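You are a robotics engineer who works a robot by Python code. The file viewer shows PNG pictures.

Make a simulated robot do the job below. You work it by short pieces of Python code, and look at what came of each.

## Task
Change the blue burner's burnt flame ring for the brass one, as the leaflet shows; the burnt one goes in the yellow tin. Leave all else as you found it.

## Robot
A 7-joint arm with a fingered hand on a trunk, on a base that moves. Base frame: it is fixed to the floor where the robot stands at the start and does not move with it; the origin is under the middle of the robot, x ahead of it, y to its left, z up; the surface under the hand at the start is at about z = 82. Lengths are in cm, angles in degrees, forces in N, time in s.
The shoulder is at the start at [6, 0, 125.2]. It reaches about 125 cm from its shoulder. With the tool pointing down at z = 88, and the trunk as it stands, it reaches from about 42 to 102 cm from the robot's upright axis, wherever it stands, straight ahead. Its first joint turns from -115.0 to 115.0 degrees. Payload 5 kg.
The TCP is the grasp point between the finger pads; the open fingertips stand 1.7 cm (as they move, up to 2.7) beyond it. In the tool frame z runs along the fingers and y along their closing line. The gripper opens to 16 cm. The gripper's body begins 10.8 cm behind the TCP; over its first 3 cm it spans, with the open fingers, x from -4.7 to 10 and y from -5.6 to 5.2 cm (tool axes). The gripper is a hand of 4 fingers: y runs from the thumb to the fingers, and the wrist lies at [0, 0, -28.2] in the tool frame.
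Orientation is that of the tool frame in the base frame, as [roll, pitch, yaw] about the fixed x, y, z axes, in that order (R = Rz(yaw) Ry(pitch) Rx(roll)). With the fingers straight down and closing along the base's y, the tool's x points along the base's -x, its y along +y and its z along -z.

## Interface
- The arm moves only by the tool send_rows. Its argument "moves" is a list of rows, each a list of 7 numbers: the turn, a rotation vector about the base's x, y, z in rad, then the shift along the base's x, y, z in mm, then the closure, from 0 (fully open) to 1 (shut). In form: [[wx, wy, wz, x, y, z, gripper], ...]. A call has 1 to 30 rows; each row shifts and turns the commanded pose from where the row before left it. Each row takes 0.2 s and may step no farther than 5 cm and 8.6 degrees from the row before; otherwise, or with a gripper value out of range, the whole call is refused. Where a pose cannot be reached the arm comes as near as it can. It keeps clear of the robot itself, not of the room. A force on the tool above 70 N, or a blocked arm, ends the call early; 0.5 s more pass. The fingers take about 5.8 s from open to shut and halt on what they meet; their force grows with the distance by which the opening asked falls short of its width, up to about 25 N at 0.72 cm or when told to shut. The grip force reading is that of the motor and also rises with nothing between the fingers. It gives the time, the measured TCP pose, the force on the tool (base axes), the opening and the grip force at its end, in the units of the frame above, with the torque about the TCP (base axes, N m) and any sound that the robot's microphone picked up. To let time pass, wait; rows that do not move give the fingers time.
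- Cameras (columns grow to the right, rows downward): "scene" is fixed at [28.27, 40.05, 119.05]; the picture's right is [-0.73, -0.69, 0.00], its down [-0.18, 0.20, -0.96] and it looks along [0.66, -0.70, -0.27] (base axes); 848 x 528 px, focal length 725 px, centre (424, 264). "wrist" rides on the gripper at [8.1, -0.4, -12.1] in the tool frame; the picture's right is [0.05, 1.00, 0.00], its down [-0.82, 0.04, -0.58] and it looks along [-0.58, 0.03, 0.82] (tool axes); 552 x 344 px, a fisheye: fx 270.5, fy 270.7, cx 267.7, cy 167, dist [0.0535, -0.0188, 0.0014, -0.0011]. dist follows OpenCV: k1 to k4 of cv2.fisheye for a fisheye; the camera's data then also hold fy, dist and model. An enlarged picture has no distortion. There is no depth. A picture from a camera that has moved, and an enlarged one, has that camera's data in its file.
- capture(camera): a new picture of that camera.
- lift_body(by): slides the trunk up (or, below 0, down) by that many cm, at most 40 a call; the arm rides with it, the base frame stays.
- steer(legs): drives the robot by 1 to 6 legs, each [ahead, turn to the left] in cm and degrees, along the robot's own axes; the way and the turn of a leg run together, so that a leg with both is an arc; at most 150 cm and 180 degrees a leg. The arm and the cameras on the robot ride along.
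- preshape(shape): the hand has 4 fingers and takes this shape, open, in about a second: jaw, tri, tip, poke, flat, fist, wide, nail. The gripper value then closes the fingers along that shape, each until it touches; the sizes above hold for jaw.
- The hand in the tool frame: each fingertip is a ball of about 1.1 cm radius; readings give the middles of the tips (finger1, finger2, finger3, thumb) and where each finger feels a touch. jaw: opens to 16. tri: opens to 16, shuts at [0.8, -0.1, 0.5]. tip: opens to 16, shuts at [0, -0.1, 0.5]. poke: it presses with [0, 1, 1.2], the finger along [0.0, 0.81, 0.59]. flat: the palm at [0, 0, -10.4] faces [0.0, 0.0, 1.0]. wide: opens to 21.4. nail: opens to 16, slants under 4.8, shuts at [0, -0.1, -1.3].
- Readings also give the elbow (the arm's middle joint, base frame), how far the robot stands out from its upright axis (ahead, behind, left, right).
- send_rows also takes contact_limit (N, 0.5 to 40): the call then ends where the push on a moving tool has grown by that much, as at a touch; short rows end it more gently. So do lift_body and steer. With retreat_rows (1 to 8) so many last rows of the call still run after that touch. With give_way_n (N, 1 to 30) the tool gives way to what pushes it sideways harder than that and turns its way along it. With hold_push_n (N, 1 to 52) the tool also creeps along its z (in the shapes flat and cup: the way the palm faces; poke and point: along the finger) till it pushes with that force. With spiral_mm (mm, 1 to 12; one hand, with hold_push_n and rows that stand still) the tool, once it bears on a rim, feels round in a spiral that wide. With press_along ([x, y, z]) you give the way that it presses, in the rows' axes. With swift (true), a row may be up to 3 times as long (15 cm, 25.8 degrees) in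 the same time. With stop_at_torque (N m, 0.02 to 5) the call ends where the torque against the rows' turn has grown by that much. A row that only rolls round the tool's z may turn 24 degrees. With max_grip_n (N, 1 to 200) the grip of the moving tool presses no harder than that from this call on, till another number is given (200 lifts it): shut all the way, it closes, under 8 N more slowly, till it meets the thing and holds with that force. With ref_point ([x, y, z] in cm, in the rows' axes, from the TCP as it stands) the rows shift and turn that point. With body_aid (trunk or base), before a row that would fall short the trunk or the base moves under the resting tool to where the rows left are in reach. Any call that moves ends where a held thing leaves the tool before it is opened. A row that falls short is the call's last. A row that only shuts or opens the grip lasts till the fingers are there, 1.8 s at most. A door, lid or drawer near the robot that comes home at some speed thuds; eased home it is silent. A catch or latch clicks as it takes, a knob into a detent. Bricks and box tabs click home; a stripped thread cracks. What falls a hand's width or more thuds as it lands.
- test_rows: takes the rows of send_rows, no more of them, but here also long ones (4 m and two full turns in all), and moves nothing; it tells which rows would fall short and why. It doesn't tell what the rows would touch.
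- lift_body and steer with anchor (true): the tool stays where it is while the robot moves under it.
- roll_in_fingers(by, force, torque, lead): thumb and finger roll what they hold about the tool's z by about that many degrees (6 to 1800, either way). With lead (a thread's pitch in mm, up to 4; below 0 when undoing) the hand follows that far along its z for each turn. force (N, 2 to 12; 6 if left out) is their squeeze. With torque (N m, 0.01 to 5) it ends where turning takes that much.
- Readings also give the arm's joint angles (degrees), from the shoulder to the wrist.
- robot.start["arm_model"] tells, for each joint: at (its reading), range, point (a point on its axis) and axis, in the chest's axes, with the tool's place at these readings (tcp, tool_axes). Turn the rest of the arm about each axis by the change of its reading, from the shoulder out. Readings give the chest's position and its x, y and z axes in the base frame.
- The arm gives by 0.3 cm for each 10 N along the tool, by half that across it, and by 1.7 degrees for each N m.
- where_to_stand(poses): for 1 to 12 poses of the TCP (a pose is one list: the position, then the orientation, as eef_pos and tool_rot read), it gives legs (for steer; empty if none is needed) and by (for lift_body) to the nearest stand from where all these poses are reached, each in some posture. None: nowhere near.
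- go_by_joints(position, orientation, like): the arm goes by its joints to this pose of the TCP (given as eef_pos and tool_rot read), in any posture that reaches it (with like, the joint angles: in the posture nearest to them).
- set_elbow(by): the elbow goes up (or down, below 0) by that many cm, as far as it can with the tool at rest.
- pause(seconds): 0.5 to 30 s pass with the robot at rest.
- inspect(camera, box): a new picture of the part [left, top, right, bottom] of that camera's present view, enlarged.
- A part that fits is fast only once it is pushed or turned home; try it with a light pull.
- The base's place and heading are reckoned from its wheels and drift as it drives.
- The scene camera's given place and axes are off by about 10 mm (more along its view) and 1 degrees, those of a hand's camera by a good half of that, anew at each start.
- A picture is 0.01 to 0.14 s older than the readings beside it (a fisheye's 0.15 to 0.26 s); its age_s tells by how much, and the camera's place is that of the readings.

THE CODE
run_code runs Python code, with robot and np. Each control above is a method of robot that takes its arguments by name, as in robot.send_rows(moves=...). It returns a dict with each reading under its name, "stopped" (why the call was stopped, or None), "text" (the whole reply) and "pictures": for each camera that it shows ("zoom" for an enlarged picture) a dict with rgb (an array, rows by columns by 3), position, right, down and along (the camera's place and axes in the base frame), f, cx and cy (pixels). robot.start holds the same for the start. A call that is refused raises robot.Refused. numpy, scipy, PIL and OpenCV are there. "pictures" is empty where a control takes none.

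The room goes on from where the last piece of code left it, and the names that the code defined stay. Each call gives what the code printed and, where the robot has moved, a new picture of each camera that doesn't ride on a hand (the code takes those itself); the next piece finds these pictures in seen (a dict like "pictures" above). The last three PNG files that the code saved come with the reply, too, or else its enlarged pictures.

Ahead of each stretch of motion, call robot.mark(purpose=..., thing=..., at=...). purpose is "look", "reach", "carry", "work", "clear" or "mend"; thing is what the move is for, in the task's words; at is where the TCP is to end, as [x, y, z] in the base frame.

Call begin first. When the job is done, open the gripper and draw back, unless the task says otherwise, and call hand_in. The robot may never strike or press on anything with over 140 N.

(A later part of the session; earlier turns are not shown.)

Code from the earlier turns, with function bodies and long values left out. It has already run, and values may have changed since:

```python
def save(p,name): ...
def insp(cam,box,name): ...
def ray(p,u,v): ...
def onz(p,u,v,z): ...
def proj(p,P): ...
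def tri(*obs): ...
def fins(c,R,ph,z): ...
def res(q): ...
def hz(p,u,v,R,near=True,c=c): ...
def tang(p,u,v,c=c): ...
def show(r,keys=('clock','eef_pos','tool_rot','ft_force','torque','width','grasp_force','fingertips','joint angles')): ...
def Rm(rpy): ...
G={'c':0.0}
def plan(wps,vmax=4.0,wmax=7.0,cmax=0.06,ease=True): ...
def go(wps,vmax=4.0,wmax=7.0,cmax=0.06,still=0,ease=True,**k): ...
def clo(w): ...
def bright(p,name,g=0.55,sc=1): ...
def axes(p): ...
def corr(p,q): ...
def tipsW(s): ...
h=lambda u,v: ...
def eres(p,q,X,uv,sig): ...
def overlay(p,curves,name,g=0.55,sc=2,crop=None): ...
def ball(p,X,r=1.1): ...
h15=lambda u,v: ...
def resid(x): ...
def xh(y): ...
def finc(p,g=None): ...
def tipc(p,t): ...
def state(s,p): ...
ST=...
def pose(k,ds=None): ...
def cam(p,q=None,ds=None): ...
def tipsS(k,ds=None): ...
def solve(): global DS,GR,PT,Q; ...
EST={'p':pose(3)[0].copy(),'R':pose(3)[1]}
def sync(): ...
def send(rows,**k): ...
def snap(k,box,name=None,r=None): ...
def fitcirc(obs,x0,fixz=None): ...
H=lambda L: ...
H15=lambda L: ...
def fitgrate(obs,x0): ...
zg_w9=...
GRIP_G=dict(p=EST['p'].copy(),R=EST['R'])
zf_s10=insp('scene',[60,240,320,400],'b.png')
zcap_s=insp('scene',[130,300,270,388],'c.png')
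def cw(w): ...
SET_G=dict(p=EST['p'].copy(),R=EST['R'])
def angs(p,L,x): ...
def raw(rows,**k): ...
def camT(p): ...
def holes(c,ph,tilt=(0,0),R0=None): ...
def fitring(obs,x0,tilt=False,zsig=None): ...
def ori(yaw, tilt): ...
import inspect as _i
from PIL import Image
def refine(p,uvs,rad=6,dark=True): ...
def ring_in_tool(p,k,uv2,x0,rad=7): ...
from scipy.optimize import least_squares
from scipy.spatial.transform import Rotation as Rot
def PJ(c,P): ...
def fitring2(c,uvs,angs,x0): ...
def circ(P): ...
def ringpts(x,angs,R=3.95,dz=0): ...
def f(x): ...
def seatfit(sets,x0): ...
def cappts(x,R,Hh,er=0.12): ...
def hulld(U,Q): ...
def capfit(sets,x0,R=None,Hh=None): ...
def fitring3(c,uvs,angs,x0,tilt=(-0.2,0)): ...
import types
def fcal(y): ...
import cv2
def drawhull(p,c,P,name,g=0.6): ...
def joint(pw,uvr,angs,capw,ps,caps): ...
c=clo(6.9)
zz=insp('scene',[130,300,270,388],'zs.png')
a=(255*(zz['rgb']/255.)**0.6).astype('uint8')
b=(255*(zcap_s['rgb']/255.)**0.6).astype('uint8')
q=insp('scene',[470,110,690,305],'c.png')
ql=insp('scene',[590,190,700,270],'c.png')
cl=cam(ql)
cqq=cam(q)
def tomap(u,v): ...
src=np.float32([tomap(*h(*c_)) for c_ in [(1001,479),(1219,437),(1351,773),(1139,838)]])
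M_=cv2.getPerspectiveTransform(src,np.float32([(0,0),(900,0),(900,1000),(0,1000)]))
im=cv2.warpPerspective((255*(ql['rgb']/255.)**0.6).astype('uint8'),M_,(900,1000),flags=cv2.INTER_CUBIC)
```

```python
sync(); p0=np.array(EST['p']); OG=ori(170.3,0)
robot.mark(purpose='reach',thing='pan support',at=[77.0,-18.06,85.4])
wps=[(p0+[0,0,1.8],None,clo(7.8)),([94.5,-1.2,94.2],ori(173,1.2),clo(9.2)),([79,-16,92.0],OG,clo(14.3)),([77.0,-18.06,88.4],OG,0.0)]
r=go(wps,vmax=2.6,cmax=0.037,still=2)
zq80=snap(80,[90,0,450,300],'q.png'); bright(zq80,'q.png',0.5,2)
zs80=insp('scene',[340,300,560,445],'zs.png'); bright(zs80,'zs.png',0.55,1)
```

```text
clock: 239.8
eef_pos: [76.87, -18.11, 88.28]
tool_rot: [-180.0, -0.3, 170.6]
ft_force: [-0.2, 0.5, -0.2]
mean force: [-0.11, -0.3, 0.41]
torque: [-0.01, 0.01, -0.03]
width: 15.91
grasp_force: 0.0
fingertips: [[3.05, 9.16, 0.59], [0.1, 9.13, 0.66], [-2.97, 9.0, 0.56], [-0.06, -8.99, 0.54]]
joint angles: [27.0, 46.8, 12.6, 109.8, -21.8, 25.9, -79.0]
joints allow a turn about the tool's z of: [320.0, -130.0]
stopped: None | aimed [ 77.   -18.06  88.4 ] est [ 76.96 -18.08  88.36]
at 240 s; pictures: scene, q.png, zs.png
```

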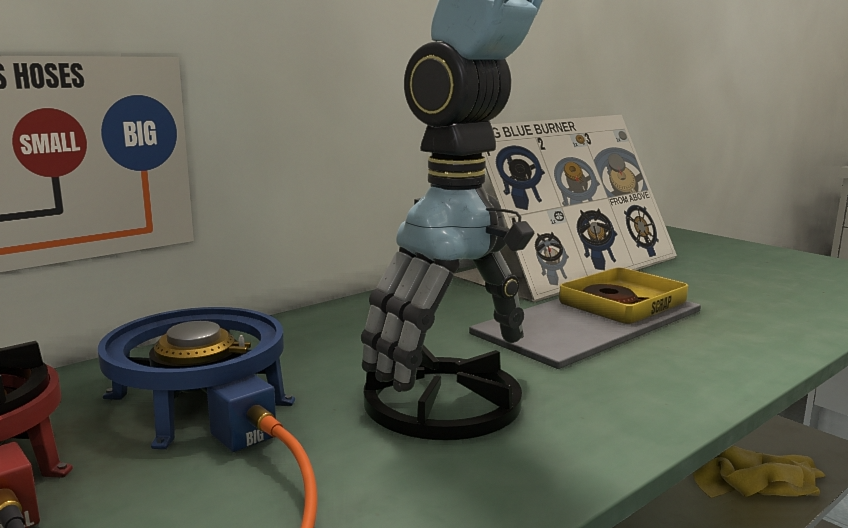

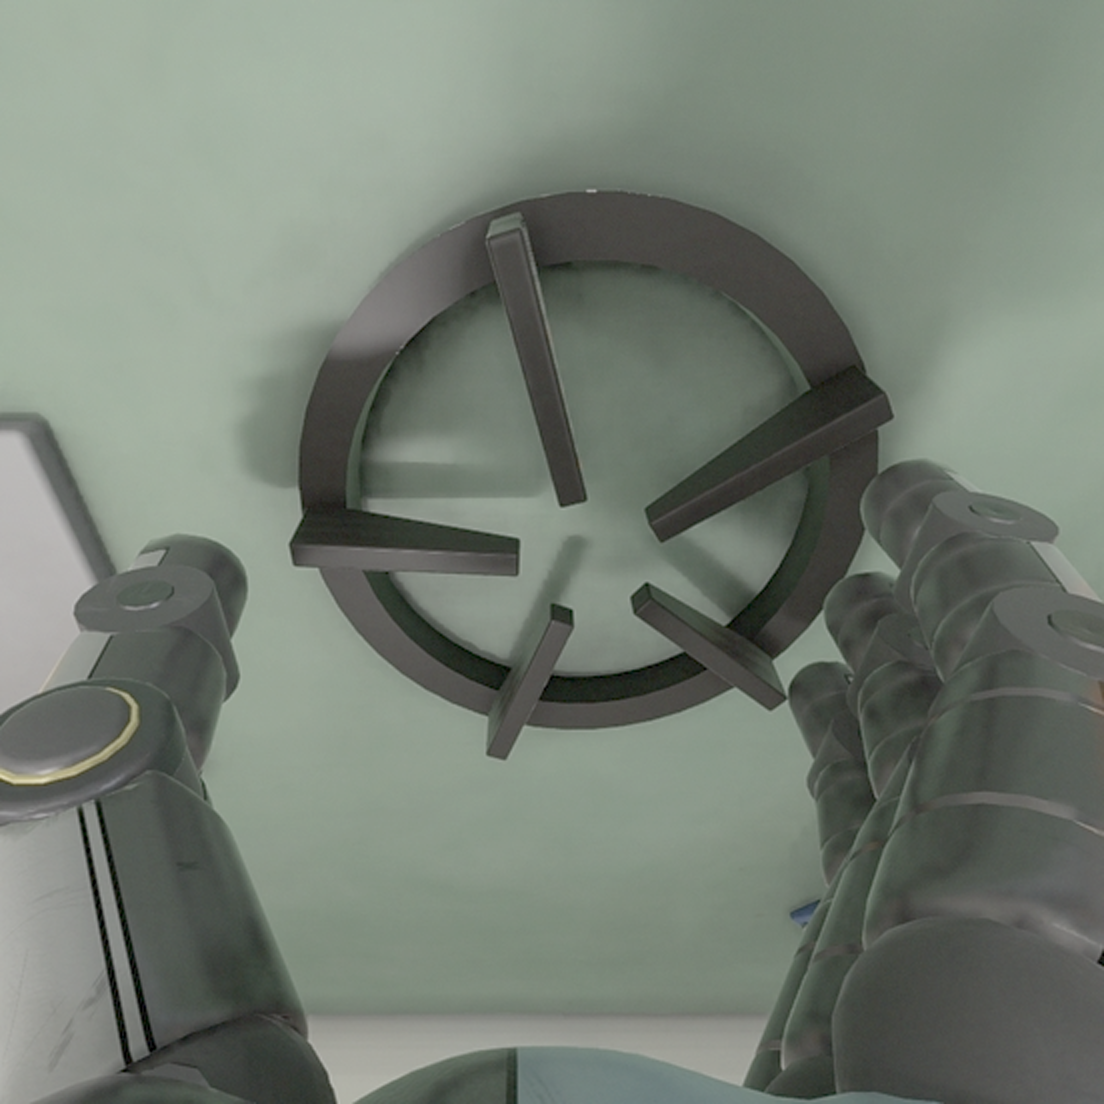

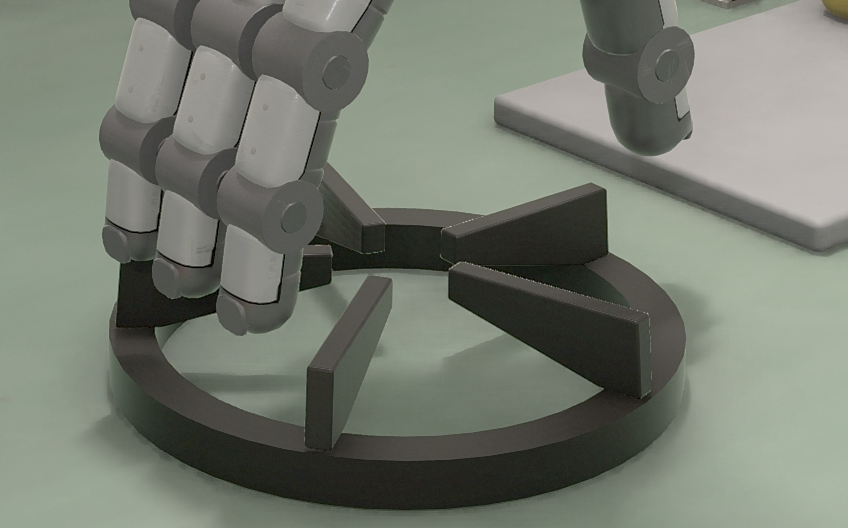

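```python
def gfit(p,obs,x0,tilt=True):
    c=cam(p)
    def fg(y):
        Rr=Rot.from_euler('xy',y[4:6],degrees=True)
        P=[[ (8.42 if io=='o' else y[6])*np.cos(np.radians(y[3]+72*k)),(8.42 if io=='o' else y[6])*np.sin(np.radians(y[3]+72*k)),0] for io,k,uv in obs]
        return np.r_[(PJ(c,Rr.apply(P)+y[:3])-np.array(H([o[2] for o in obs]))).ravel(),(y[6]-2.06)*20,y[4:6]*(0.05 if tilt else 50)]
    s=least_squares(fg,list(x0)+[0.01,0.01,2.06]); y=s.x; P,Rr=ST[p['st']]['p'],ST[p['st']]['R']
    try:
        pp=pose(p['st']); P,Rr=pp if isinstance(pp,tuple) else (P,Rr)
    except Exception as e: pass
    if not hasattr(Rr,'inv'): P,Rr=Rr,P
    yaw=Rr.as_euler('xyz',degrees=True)[2]%360
    print(np.round(y,2),'res',round(np.std(s.fun),2),'in tool',np.round(Rr.inv().apply(y[:3]-np.array(P)),2),'fin-yaw',round(y[3]-yaw,1),'tcp',np.round(P,2))
    return y
y9=gfit(zg_w9,[('o',-1,(513,229)),('i',-1,(600,556)),('i',0,(535,625)),('o',1,(512,836)),('i',1,(588,691)),('i',2,(685,676)),('o',3,(992,438)),('i',3,(701,587))],[97,2,93,260])
y80=gfit(zq80,[('o',-1,(503,236)),('i',-1,(572,503)),('o',0,(292,554)),('i',0,(518,565)),('o',1,(496,756)),('i',1,(563,624)),('o',2,(778,704)),('i',2,(645,606)),('o',3,(888,403)),('i',3,(657,531))],[77,-17,86,260])
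```

```text
[ 96.93   2.06  92.98 260.27   0.1   -0.45   2.08] res 0.64 in tool [-0.    1.4  -0.59] fin-yaw 90.0 tcp [96.69  0.68 92.39]
[ 77.13 -16.73  85.93 260.5   -0.37   0.21   2.1 ] res 0.45 in tool [-0.07  1.4   2.37] fin-yaw 89.9 tcp [ 76.84 -18.1   88.3 ]
at 240 s; pictures: none, as the robot has not moved
```

```python
rows=[[0,0,0,0.2,0,-4,0.0],[0,0,0,0.3,0,-5,0.0],[0,0,0,0.2,0,-5,0.0],[0,0,0,0,0,-5,0.0],[0,0,0,0,0,-4.6,0.0],[0,0,0,0,0,-3.5,0.0],[0,0,0,0,0,-2.2,0.0],[0,0,0,0,0,0,0.0]]
r=send(rows,contact_limit=4)
zq81=snap(81,[90,0,450,300],'q.png'); bright(zq81,'q.png',0.5,2)
zs81=insp('scene',[340,300,560,445],'zs.png'); bright(zs81,'zs.png',0.55,1)
```

```text
clock: 241.7
eef_pos: [76.98, -18.07, 85.47]
tool_rot: [-180.0, -0.3, 170.6]
ft_force: [-0.3, 0.8, 0.7]
torque: [-0.01, 0.01, 0.01]
width: 15.98
grasp_force: 0.0
fingertips: [[3.05, 9.16, 0.59], [0.1, 9.13, 0.66], [-2.97, 9.0, 0.56], [0.05, -9.23, 0.44]]
joint angles: [26.1, 49.6, 11.5, 109.0, -22.5, 23.7, -78.2]
joints allow a turn about the tool's z of: [320.0, -130.0]
stopped: None | aimed [ 77.03 -18.08  85.43] est [ 77.02 -18.07  85.44]
at 242 s; pictures: scene, q.png, zs.png
```

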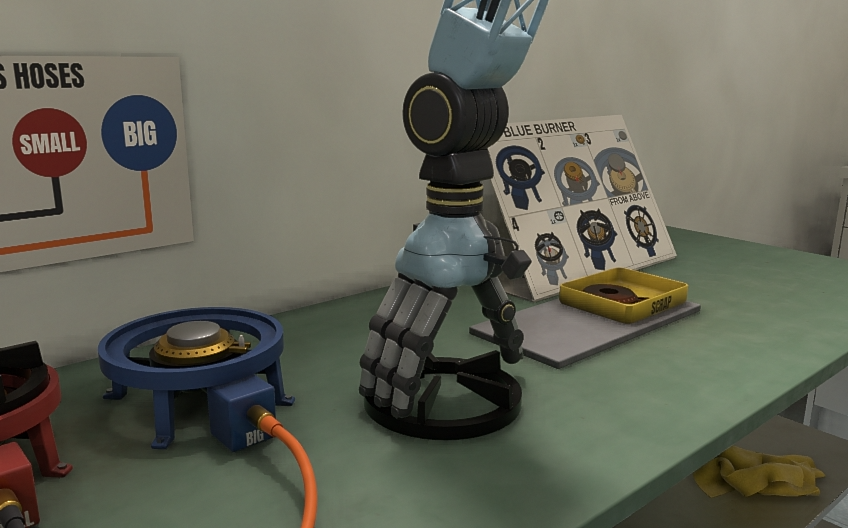

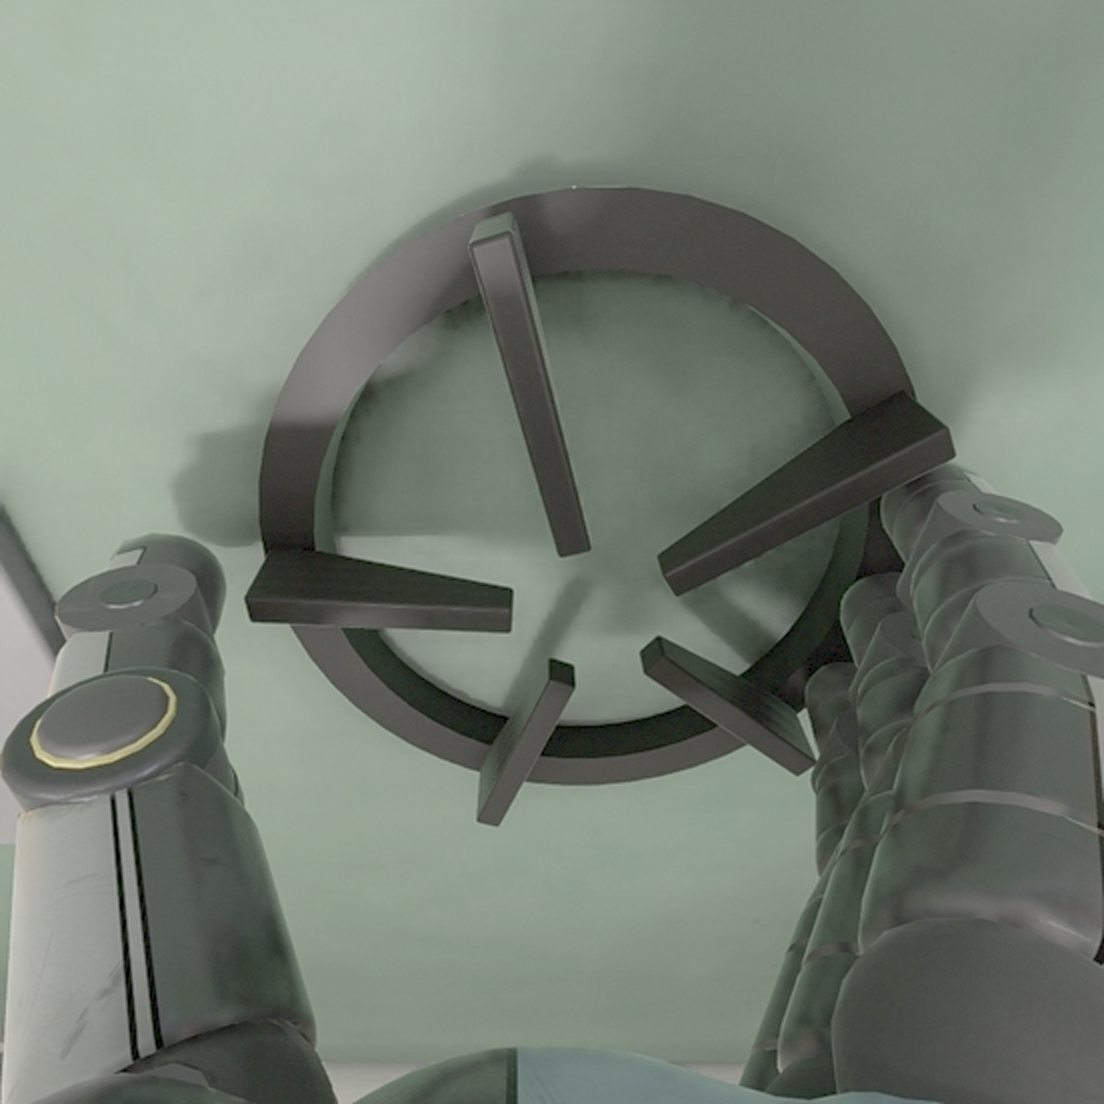

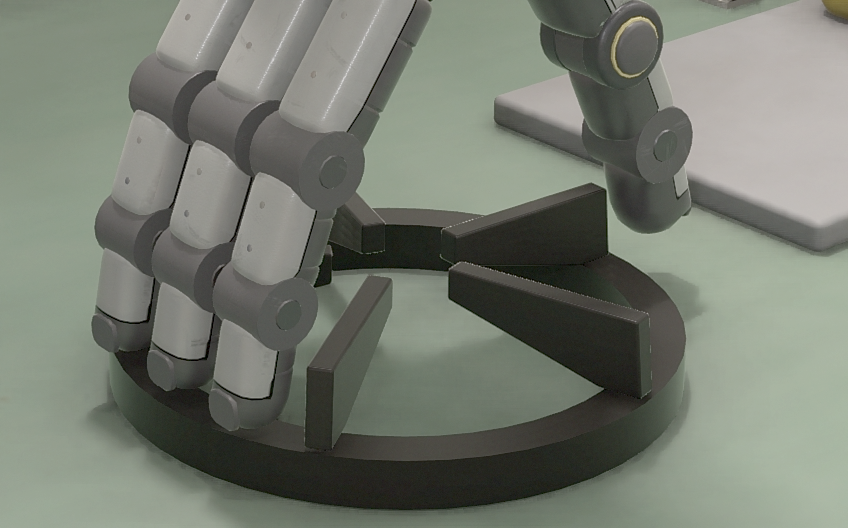

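```python
r=send([[0,0,0,0,0,-0.5,0.03],[0,0,0,0,0,0,0.27],[0,0,0,0,0,0,0.27],[0,0,0,0,0,0,0.27],[0,0,0,0,0,0,0.27]],max_grip_n=22)
zq82=snap(82,[90,0,450,300],'q.png'); bright(zq82,'q.png',0.5,2)
zs82=insp('scene',[340,300,560,445],'zs.png'); bright(zs82,'zs.png',0.55,1)
```

```text
clock: 243.9
eef_pos: [76.94, -18.18, 85.49]
tool_rot: [-179.9, -0.3, 170.7]
ft_force: [-1.2, -3.4, -0.1]
mean force: [-0.71, -2.91, 1.04]
torque: [-0.03, 0.01, 0.05]
width: 13.04
grasp_force: 21.8
fingertips: [[3.02, 7.7, 0.68], [0.03, 6.49, 0.94], [-3.03, 7.75, 0.79], [0.04, -7.89, 0.55]]
touch: [[3.72, 7.17, 0.72], -, [-3.7, 7.26, 0.72], [0.0, -6.88, 0.4]]
joint angles: [26.1, 49.7, 11.4, 108.9, -22.6, 23.8, -78.3]
joints allow a turn about the tool's z of: [320.0, -130.0]
stopped: None | aimed [ 77.02 -18.07  85.39] est [ 76.99 -18.11  85.42]
at 244 s; pictures: scene, q.png, zs.png
```

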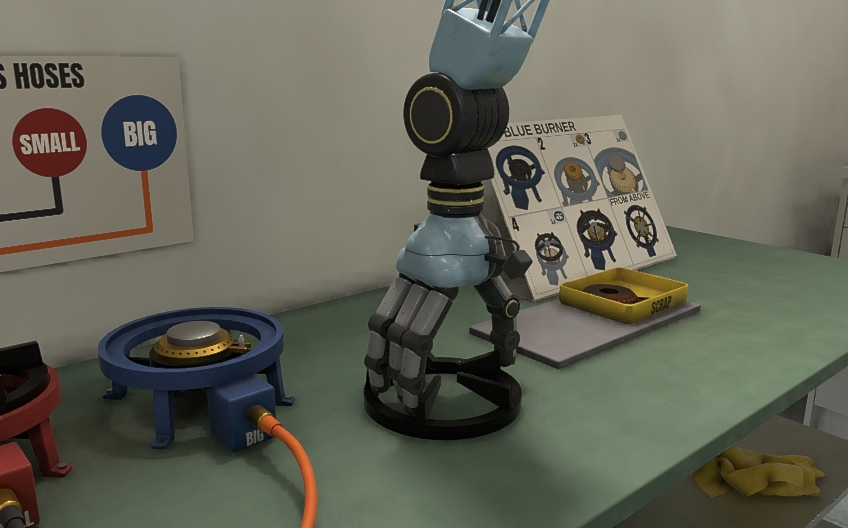

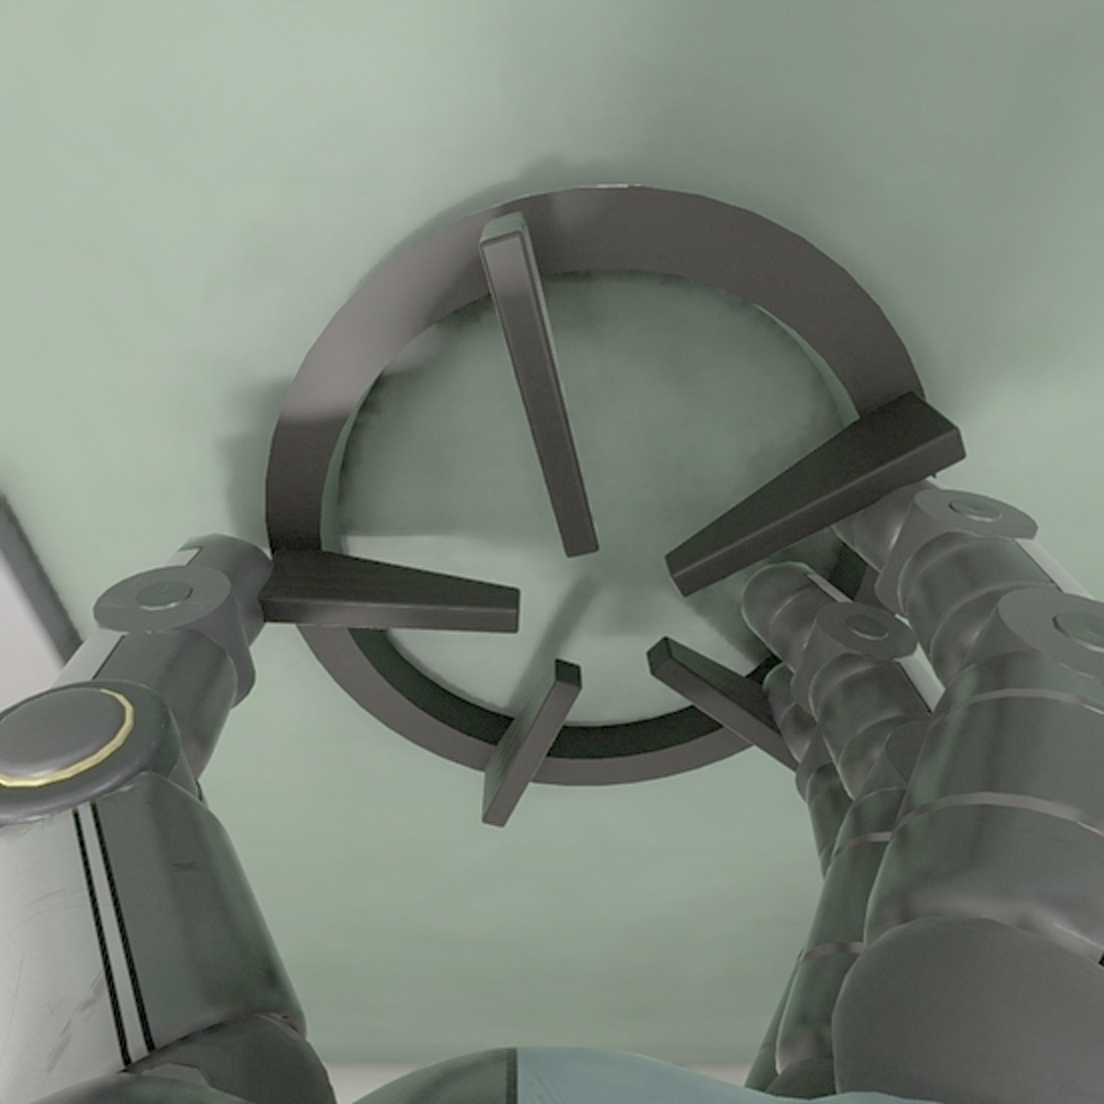

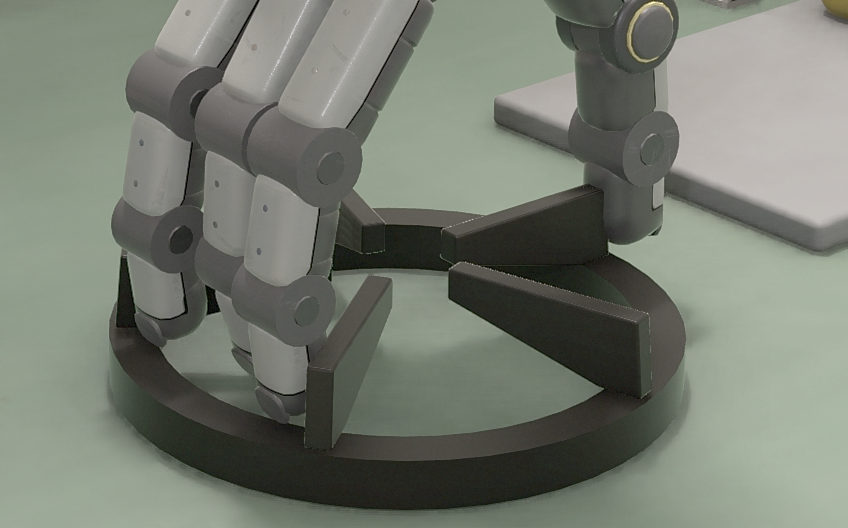

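```python
robot.mark(purpose='carry',thing='pan support',at=[96.85,0.35,92.4])
c=G['c']
r=send([[0,0,0,0,0,3,c],[0,0,0,0,0,5,c],[0,0,0,0,0,7,c],[0,0,0,0,0,7,c]])
ok=r['stopped'] is None and r['ft_force'][2]<-9 and all(r['touch'][i] is not None for i in (0,2,3)) and r['grasp_force']>18
print(ok)
if ok:
    sync(); p0=np.array(EST['p']); OF=ori(173.9,0)
    wps=[(p0+[0.3,0.3,3.5],None,None),([80.5,-14.8,95.0],ori(171,0),None),([95.8,-0.6,95.8],OF,None),([96.85,0.35,94.1],OF,None)]
    r=go(wps,vmax=1.9,still=3)
zq83=snap(83,[90,0,450,300],'q.png'); bright(zq83,'q.png',0.5,2)
zs83=insp('scene',[85,270,305,407],'zs.png'); bright(zs83,'zs.png',0.55,2)
```

```text
clock: 245.4
eef_pos: [76.98, -18.01, 87.58]
tool_rot: [-180.0, -0.4, 170.6]
ft_force: [-0.1, 0.6, -11.0]
torque: [-0.15, 0.04, -0.02]
width: 12.97
grasp_force: 21.7
fingertips: [[3.02, 7.7, 0.68], [0.03, 6.49, 0.94], [-3.03, 7.75, 0.79], [0.04, -7.89, 0.55]]
touch: [[3.69, 7.29, 0.67], -, [-3.69, 7.27, 0.75], [0.01, -6.94, 0.45]]
joint angles: [26.9, 47.6, 12.5, 109.5, -22.1, 25.5, -78.7]
joints allow a turn about the tool's z of: [320.0, -130.0]
stopped: None | aimed [ 76.99 -18.11  87.62] est [ 76.99 -18.08  87.61] 

True
clock: 250.7
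eef_pos: [96.91, 0.41, 94.0]
tool_rot: [179.9, 0.0, 173.8]
ft_force: [-0.3, 0.6, -11.0]
mean force: [0.05, 0.1, -11.41]
torque: [-0.19, 0.02, 0.0]
width: 12.95
grasp_force: 21.9
fingertips: [[3.02, 7.7, 0.68], [0.03, 6.49, 0.94], [-3.01, 7.62, 0.68], [0.04, -7.89, 0.55]]
touch: [[3.7, 7.3, 0.77], -, [-3.76, 7.15, 0.71], [-0.04, -6.89, 0.33]]
joint angles: [10.2, 55.0, 17.1, 80.4, -19.0, 47.4, -70.9]
joints allow a turn about the tool's z of: [290.0, -120.0]
stopped: None | aimed [96.85  0.35 94.1 ] est [96.87  0.37 94.07]
at 251 s; pictures: scene, q.png, zs.png
```

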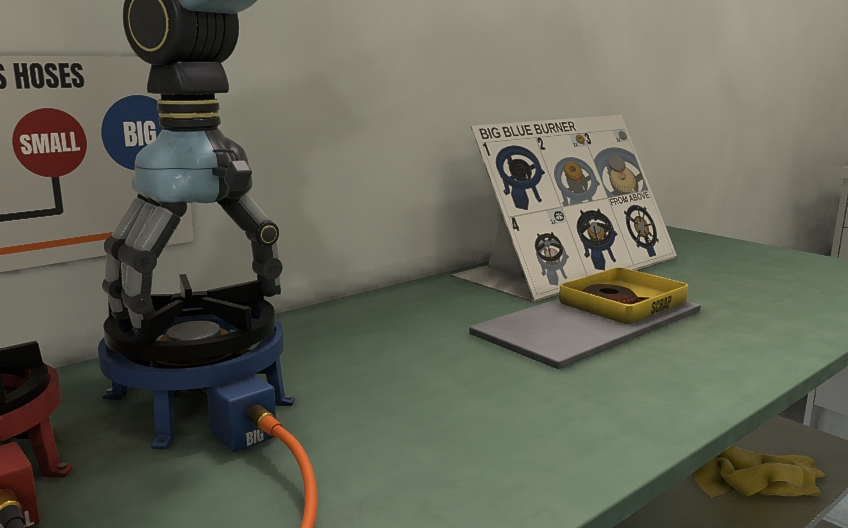

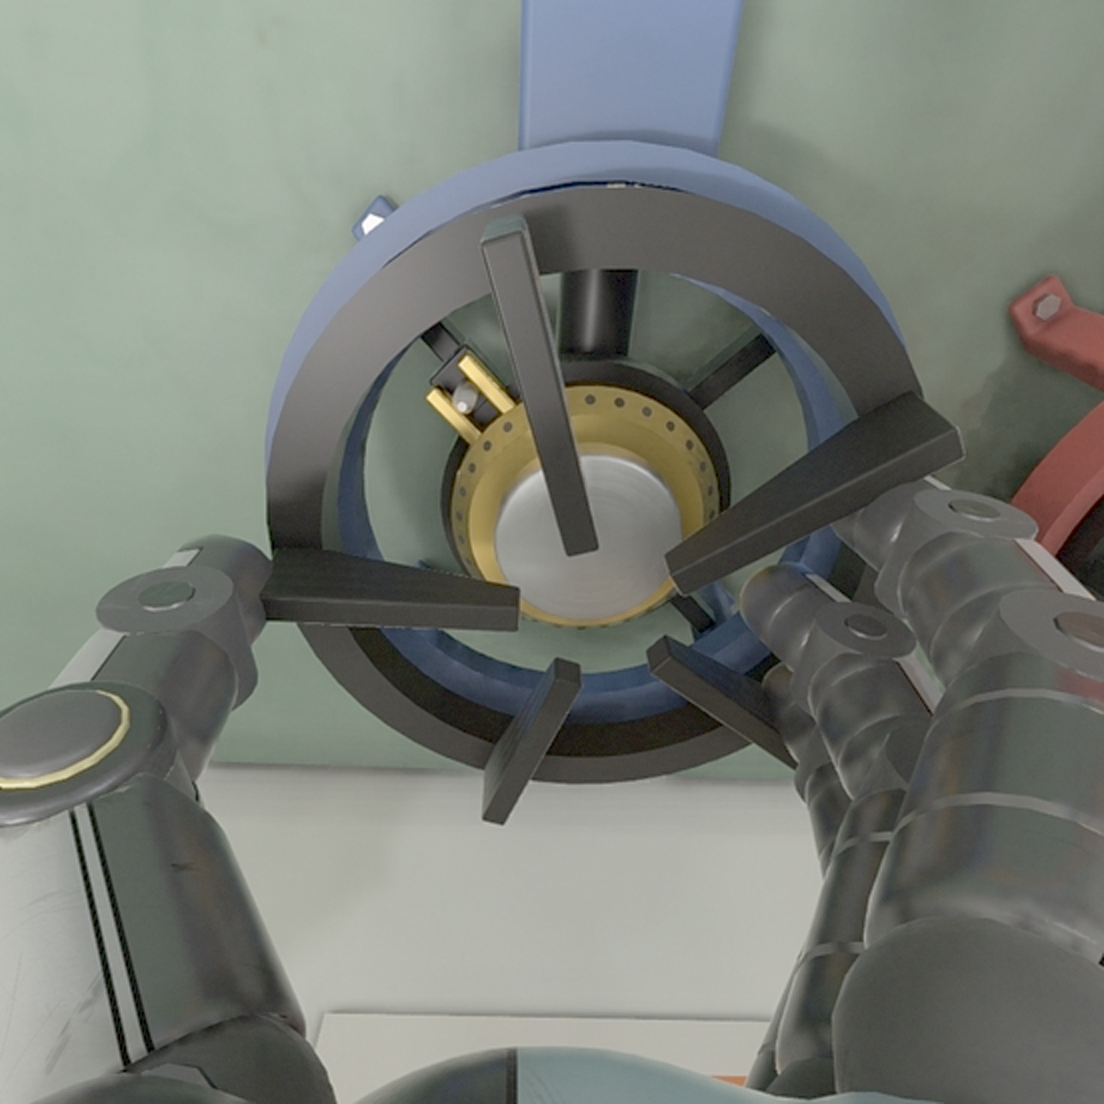

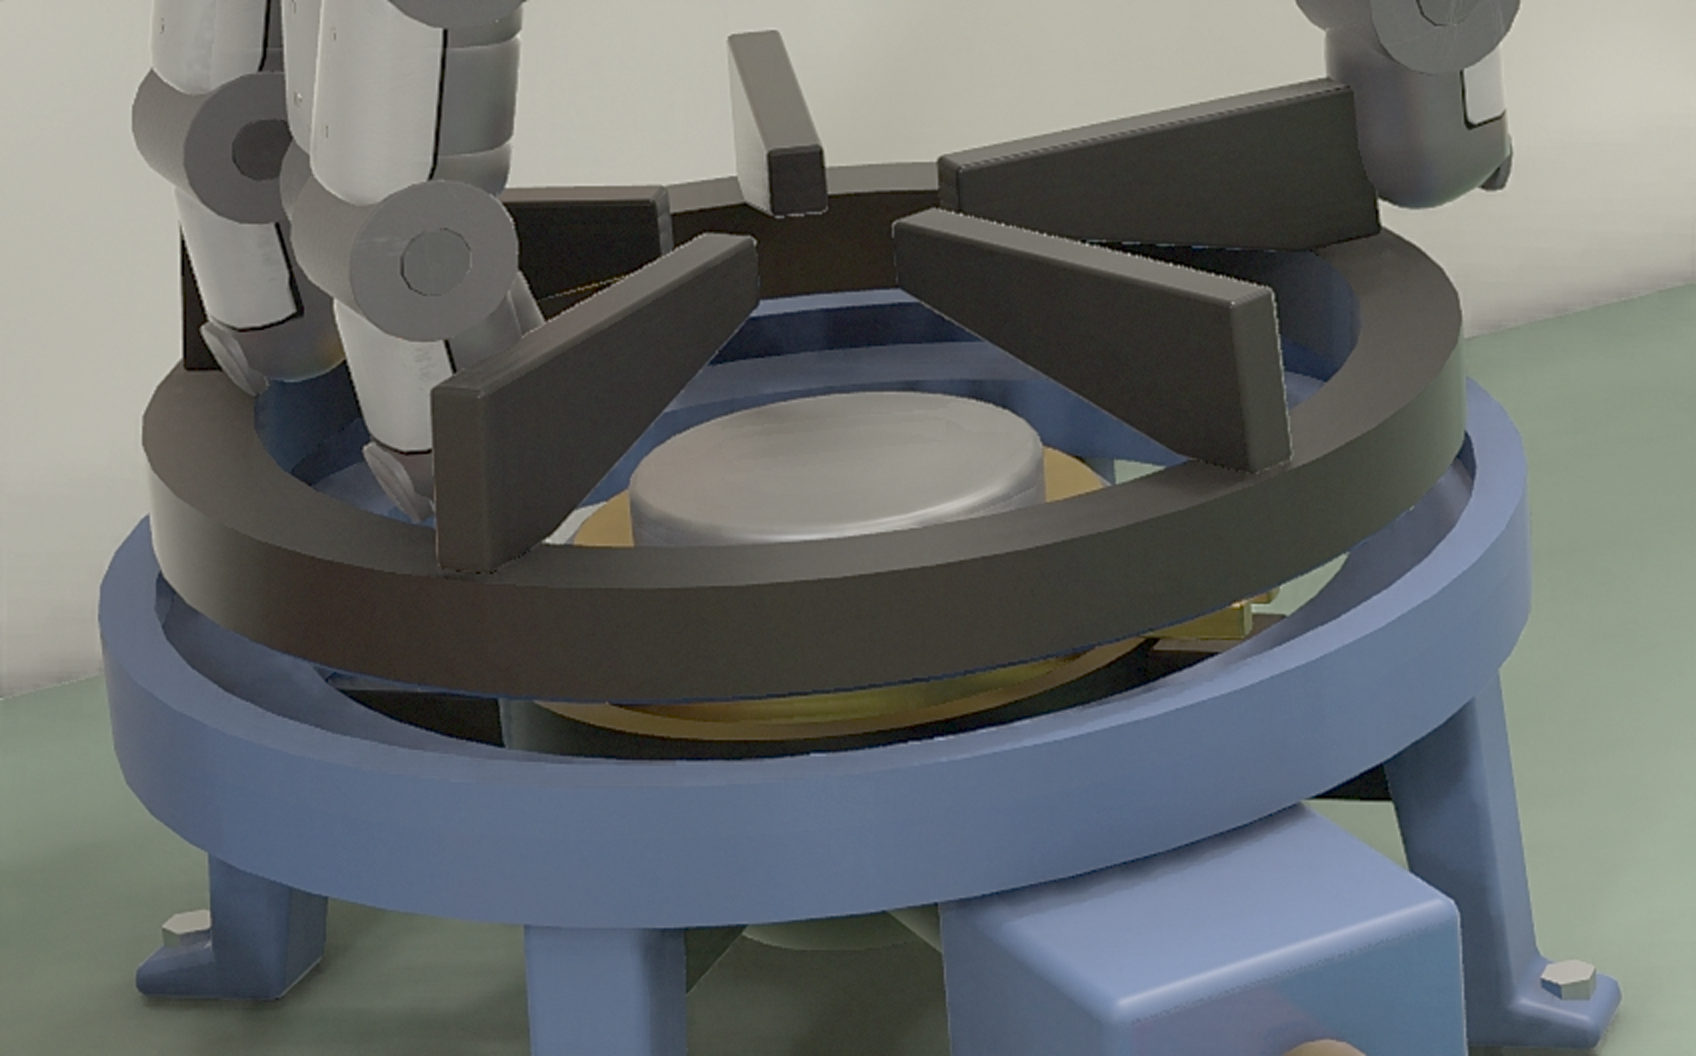

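```python
y83=gfit(zq83,[('o',-1,(501,238)),('i',-1,(582,552)),('i',0,(518,619)),('o',1,(493,822)),('i',1,(569,682)),('i',2,(662,665)),('o',3,(962,443)),('i',3,(677,582))],[97,2,94,264])
zq84=snap(84,[230,85,350,205],'q.png'); bright(zq84,'q.png',0.55,2)
cq=cam(zq84)
angs=[30,18,6,-6,-42,-54,-66,-78,-90,-102]
c83=cam(zq83)
raw83=[(464,490),(469,467),(487,446),(507,427),(589,400),(620,402),(647,411),(672,426),(690,446),(703,468)]
def remap(c1,c2,uv):
    d=np.array(c1['along'])+np.array(c1['right'])*(uv[0]-c1['cx'])/c1['f']+np.array(c1['down'])*(uv[1]-c1['cy'])/c1['f']
    return PJ(c2,np.array(c2['position'])+20*d)[0]
uv=refine(zq84,[remap(c83,cq,h(*q_)) for q_ in raw83],9)
print(np.round(np.array(uv)*2))
for sh_ in (0,12,-12):
    print(fitring3(cq,uv[1:],[a+sh_ for a in angs[1:]],[97,1.8,89.3,219]))
```

```text
[ 97.01   1.88  94.5  263.51   0.71  -0.35   2.07] res 0.39 in tool [ 0.07  1.49 -0.51] fin-yaw 89.7 tcp [96.91  0.39 93.98]
[[ 37. 283.]
 [ 72. 193.]
 [129. 108.]
 [206.  46.]
 [537. -61.]
 [629. -70.]
 [746. -28.]
 [833.  33.]
 [903. 104.]
 [954. 189.]]
(array([ 97.  ,   1.76,  89.4 , 219.06,  -0.2 ,   0.  ]), 2.89)
(array([ 97.  ,   1.76,  89.4 , 207.06,  -0.2 ,   0.  ]), 2.89)
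(array([ 97.  ,   1.76,  89.4 , 231.06,  -0.2 ,   0.  ]), 2.89)
at 251 s; pictures: q.png
```

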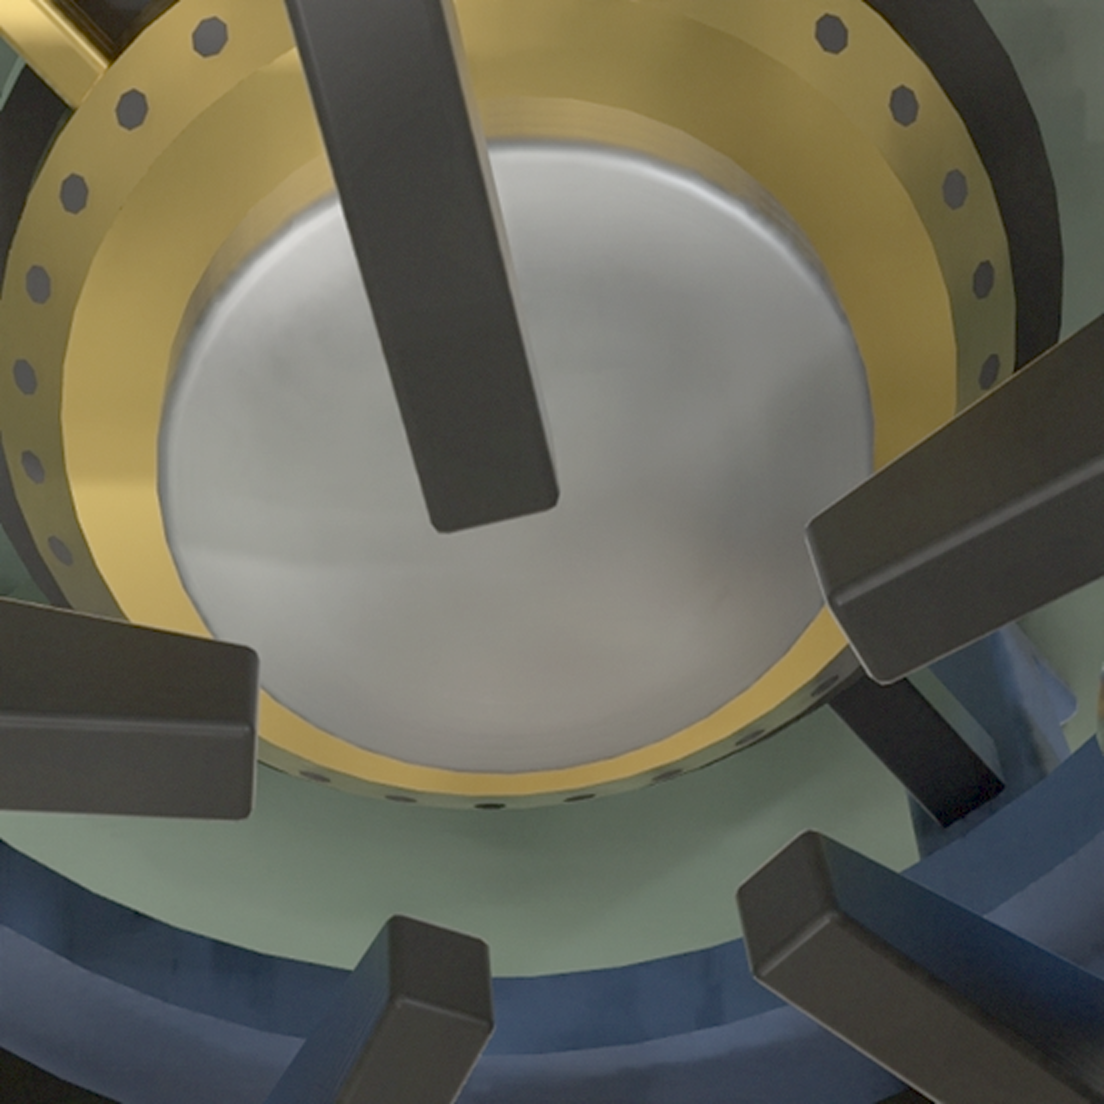

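```python
c=G['c']
r=send([[-0.003,0,0.002,-0.3,-0.3,-2.5,c],[-0.003,0,0.002,-0.3,-0.2,-3,c],[0,0,0,0,0,-3,c],[0,0,0,0,0,-2.5,c]]+[[0,0,0,0,0,-1.5,c]]*8,contact_limit=11)
r=robot.pause(seconds=0.5); print(r['eef_pos'],r['tool_rot'],r['mean force'],r['torque'],r['touch']); G['last']=r
zs85=insp('scene',[85,270,305,407],'zs.png'); bright(zs85,'zs.png',0.55,2)
zq85=snap(85,[90,0,450,300],'q.png'); bright(zq85,'q.png',0.5,2)
```

```text
clock: 253.7
eef_pos: [96.9, 0.39, 92.56]
tool_rot: [-179.8, 0.0, 173.8]
ft_force: [-1.3, -0.6, -8.9]
torque: [-0.15, 0.0, 0.0]
width: 12.9
grasp_force: 22.2
fingertips: [[3.02, 7.7, 0.68], [0.03, 6.49, 0.94], [-2.97, 7.62, 0.53], [0.04, -7.89, 0.55]]
touch: [[3.69, 7.17, 0.65], -, [-3.75, 7.26, 0.63], [-0.01, -6.86, 0.3]]
joint angles: [9.9, 56.2, 16.6, 80.1, -19.4, 46.6, -70.6]
joints allow a turn about the tool's z of: [290.0, -120.0]
stopped in row 12: the force on the tool changed by as much as was asked; the commanded pose now lies on the row's line, as far along as the tool got
stopped: stopped in row 12: the force on the tool changed by as much as was asked; the commanded pose now lies on the row's line, as far along as the tool got | aimed [96.81  0.32 91.77] est [96.9   0.39 92.56] 

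[96.9, 0.43, 92.56] [-179.8, 0.1, 173.7] [-0.42, -0.48, -8.35] [-0.15, -0.01, -0.04] [[3.7, 7.23, 0.73], None, [-3.69, 7.25, 0.61], [-0.01, -6.94, 0.35]]
at 254 s; pictures: scene, zs.png, q.png
```

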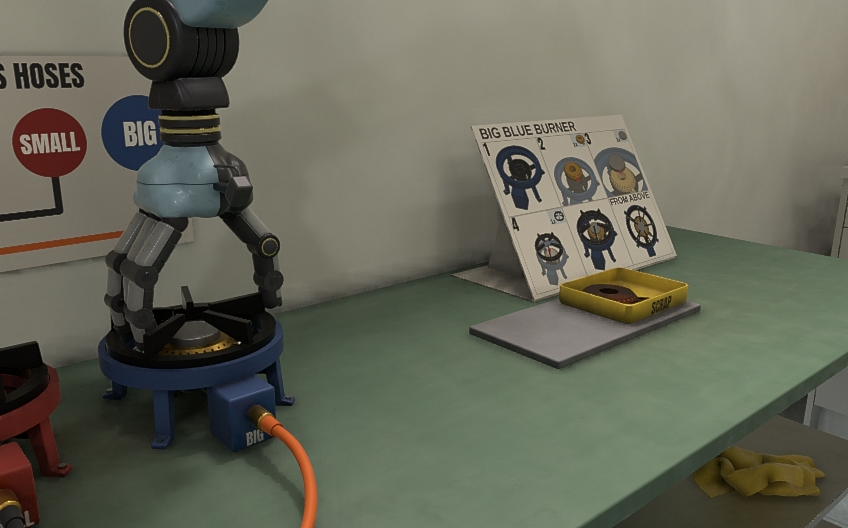

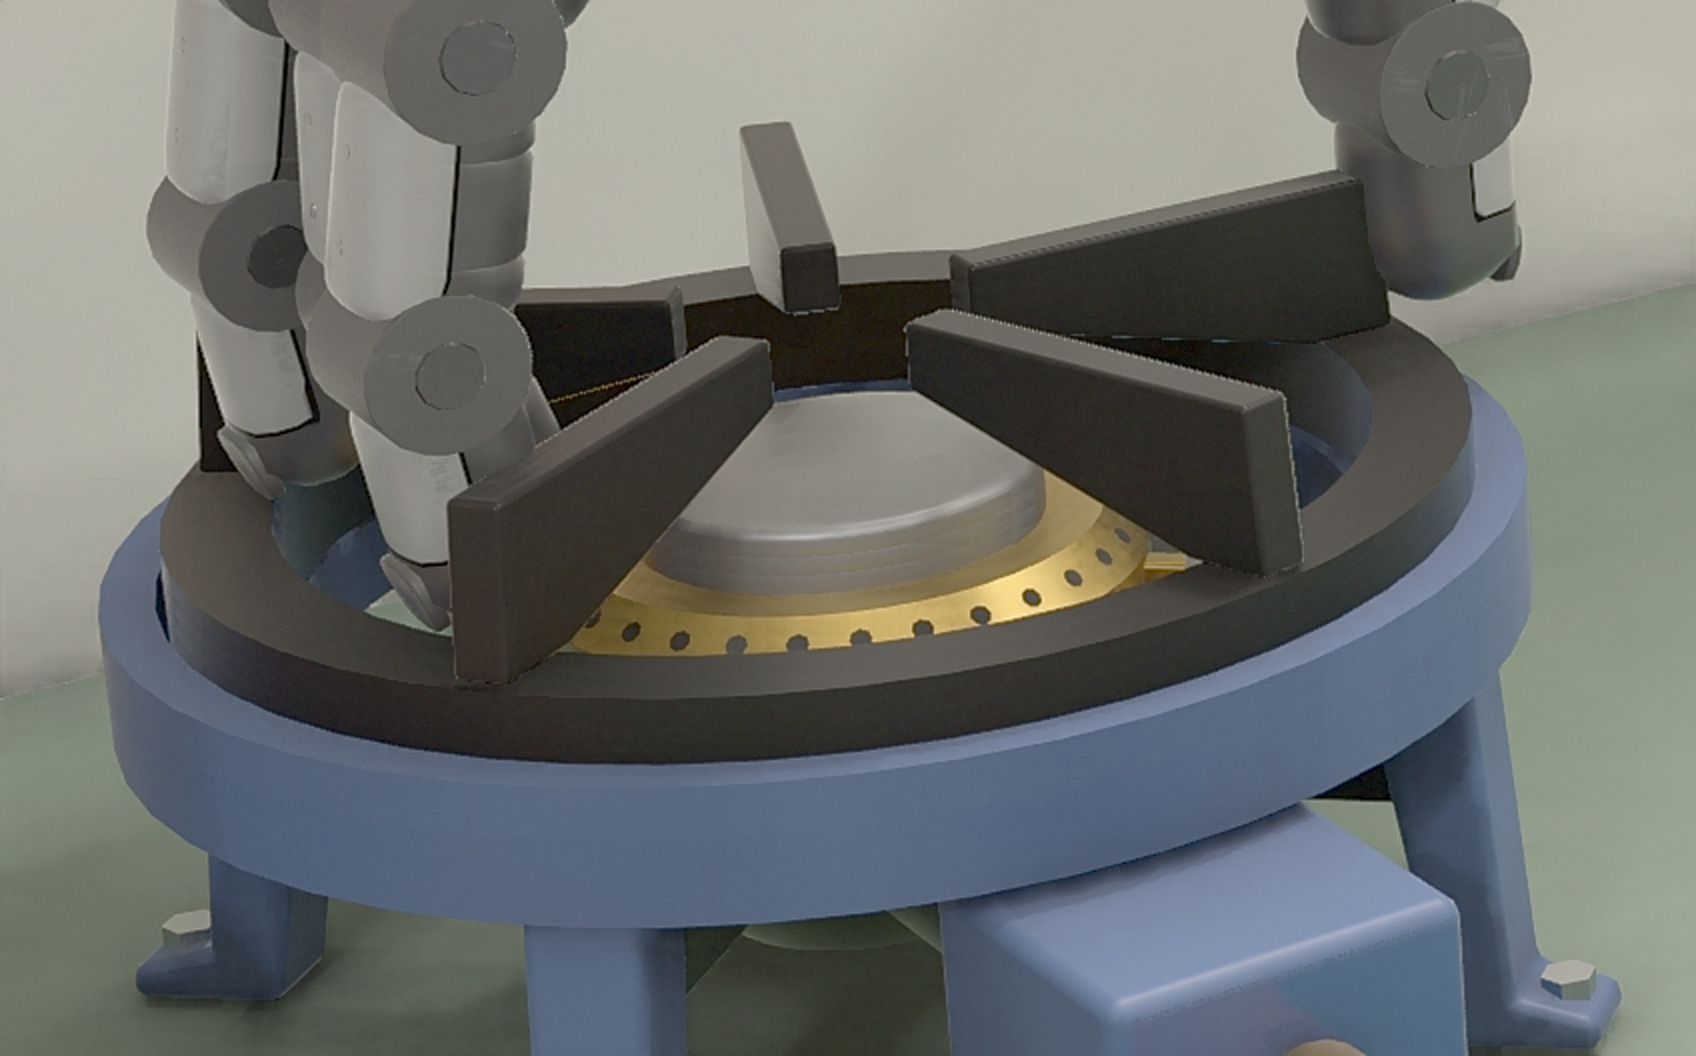

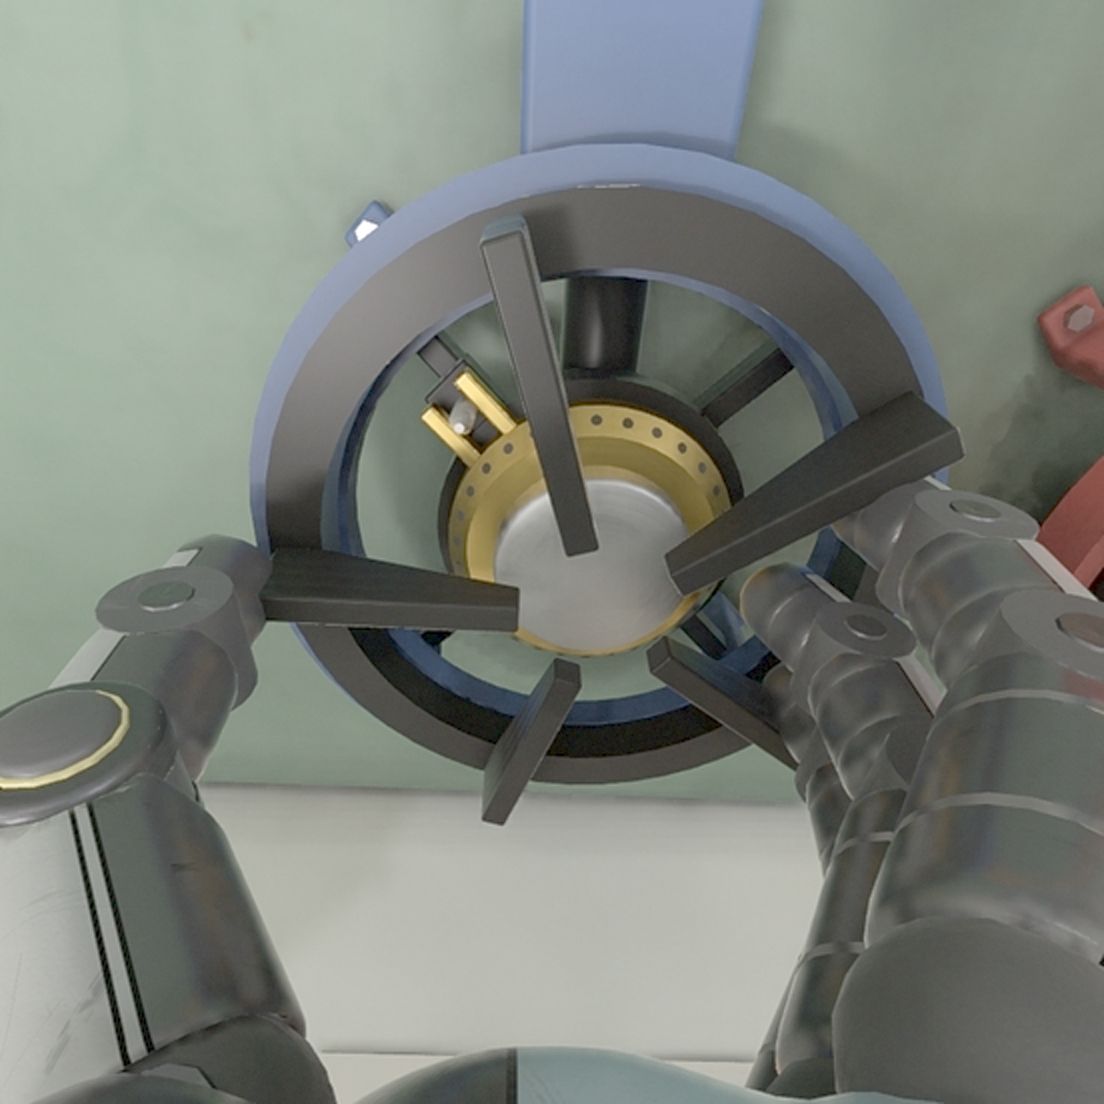

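```python
robot.mark(purpose='clear',thing='pan support',at=[82.0,-5.0,110.0])
c=G['c']
r=send([[0,0,0,0,0,-1.5,c],[0,0,0,0,0,0,0.0],[0,0,0,0,0,0,0.0]])
if r['stopped'] is None and r['width']>15:
    sync(); p0=np.array(EST['p'])
    r=go([(p0+[0,0,4.5],None,None),([93.5,-0.8,102],None,None),([82,-5,110],None,None)],vmax=2.4,still=2)
zs86=insp('scene',[85,270,305,407],'zs.png'); bright(zs86,'zs.png',0.55,2)
pw=robot.capture(camera='wrist')['pictures']['wrist']; bright(pw,'q.png',0.6,2)
ps=robot.capture(camera='scene')['pictures']['scene']
a=ps['rgb']; b=robot.start['pictures']['scene']['rgb']
df=np.clip(np.abs(a.astype(int)-b.astype(int))*3,0,255).astype('uint8')
Image.fromarray(np.vstack([b,a,df])).save('cmp.png')
```

```text
clock: 256.4
eef_pos: [96.89, 0.08, 92.33]
tool_rot: [-179.6, -0.1, 173.7]
ft_force: [-0.8, -5.3, 0.4]
mean force: [-0.74, -4.37, -0.09]
torque: [-0.12, 0.0, 0.01]
width: 15.96
grasp_force: 0.0
fingertips: [[3.06, 9.11, 0.59], [-0.05, 8.68, 0.82], [-2.94, 9.07, 0.61], [-0.07, -9.35, 0.39]]
touch: [[2.96, 9.1, 1.54], [0.07, 9.49, 1.59], -, -]
joint angles: [9.8, 56.3, 16.4, 80.2, -19.6, 46.4, -70.4]
joints allow a turn about the tool's z of: [290.0, -120.0]
stopped: None | aimed [96.9   0.39 92.41] est [96.9   0.3  92.39] 

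clock: 259.6
eef_pos: [81.78, -4.9, 110.04]
tool_rot: [-179.8, 0.0, 173.8]
ft_force: [0.7, -0.2, 0.1]
mean force: [-0.5, 0.0, 0.18]
torque: [0.01, 0.02, -0.02]
width: 15.95
grasp_force: 0.1
fingertips: [[3.03, 9.03, 0.59], [0.05, 9.0, 0.57], [-2.94, 9.07, 0.61], [-0.07, -9.35, 0.39]]
joint angles: [20.5, 30.3, 20.9, 104.8, -14.4, 47.5, -76.1]
joints allow a turn about the tool's z of: [310.0, -130.0]
stopped: None | aimed [ 82.  -5. 110.] est [ 81.93  -4.97 110.01]
at 260 s; pictures: scene, zs.png, q.png, cmp.png
```

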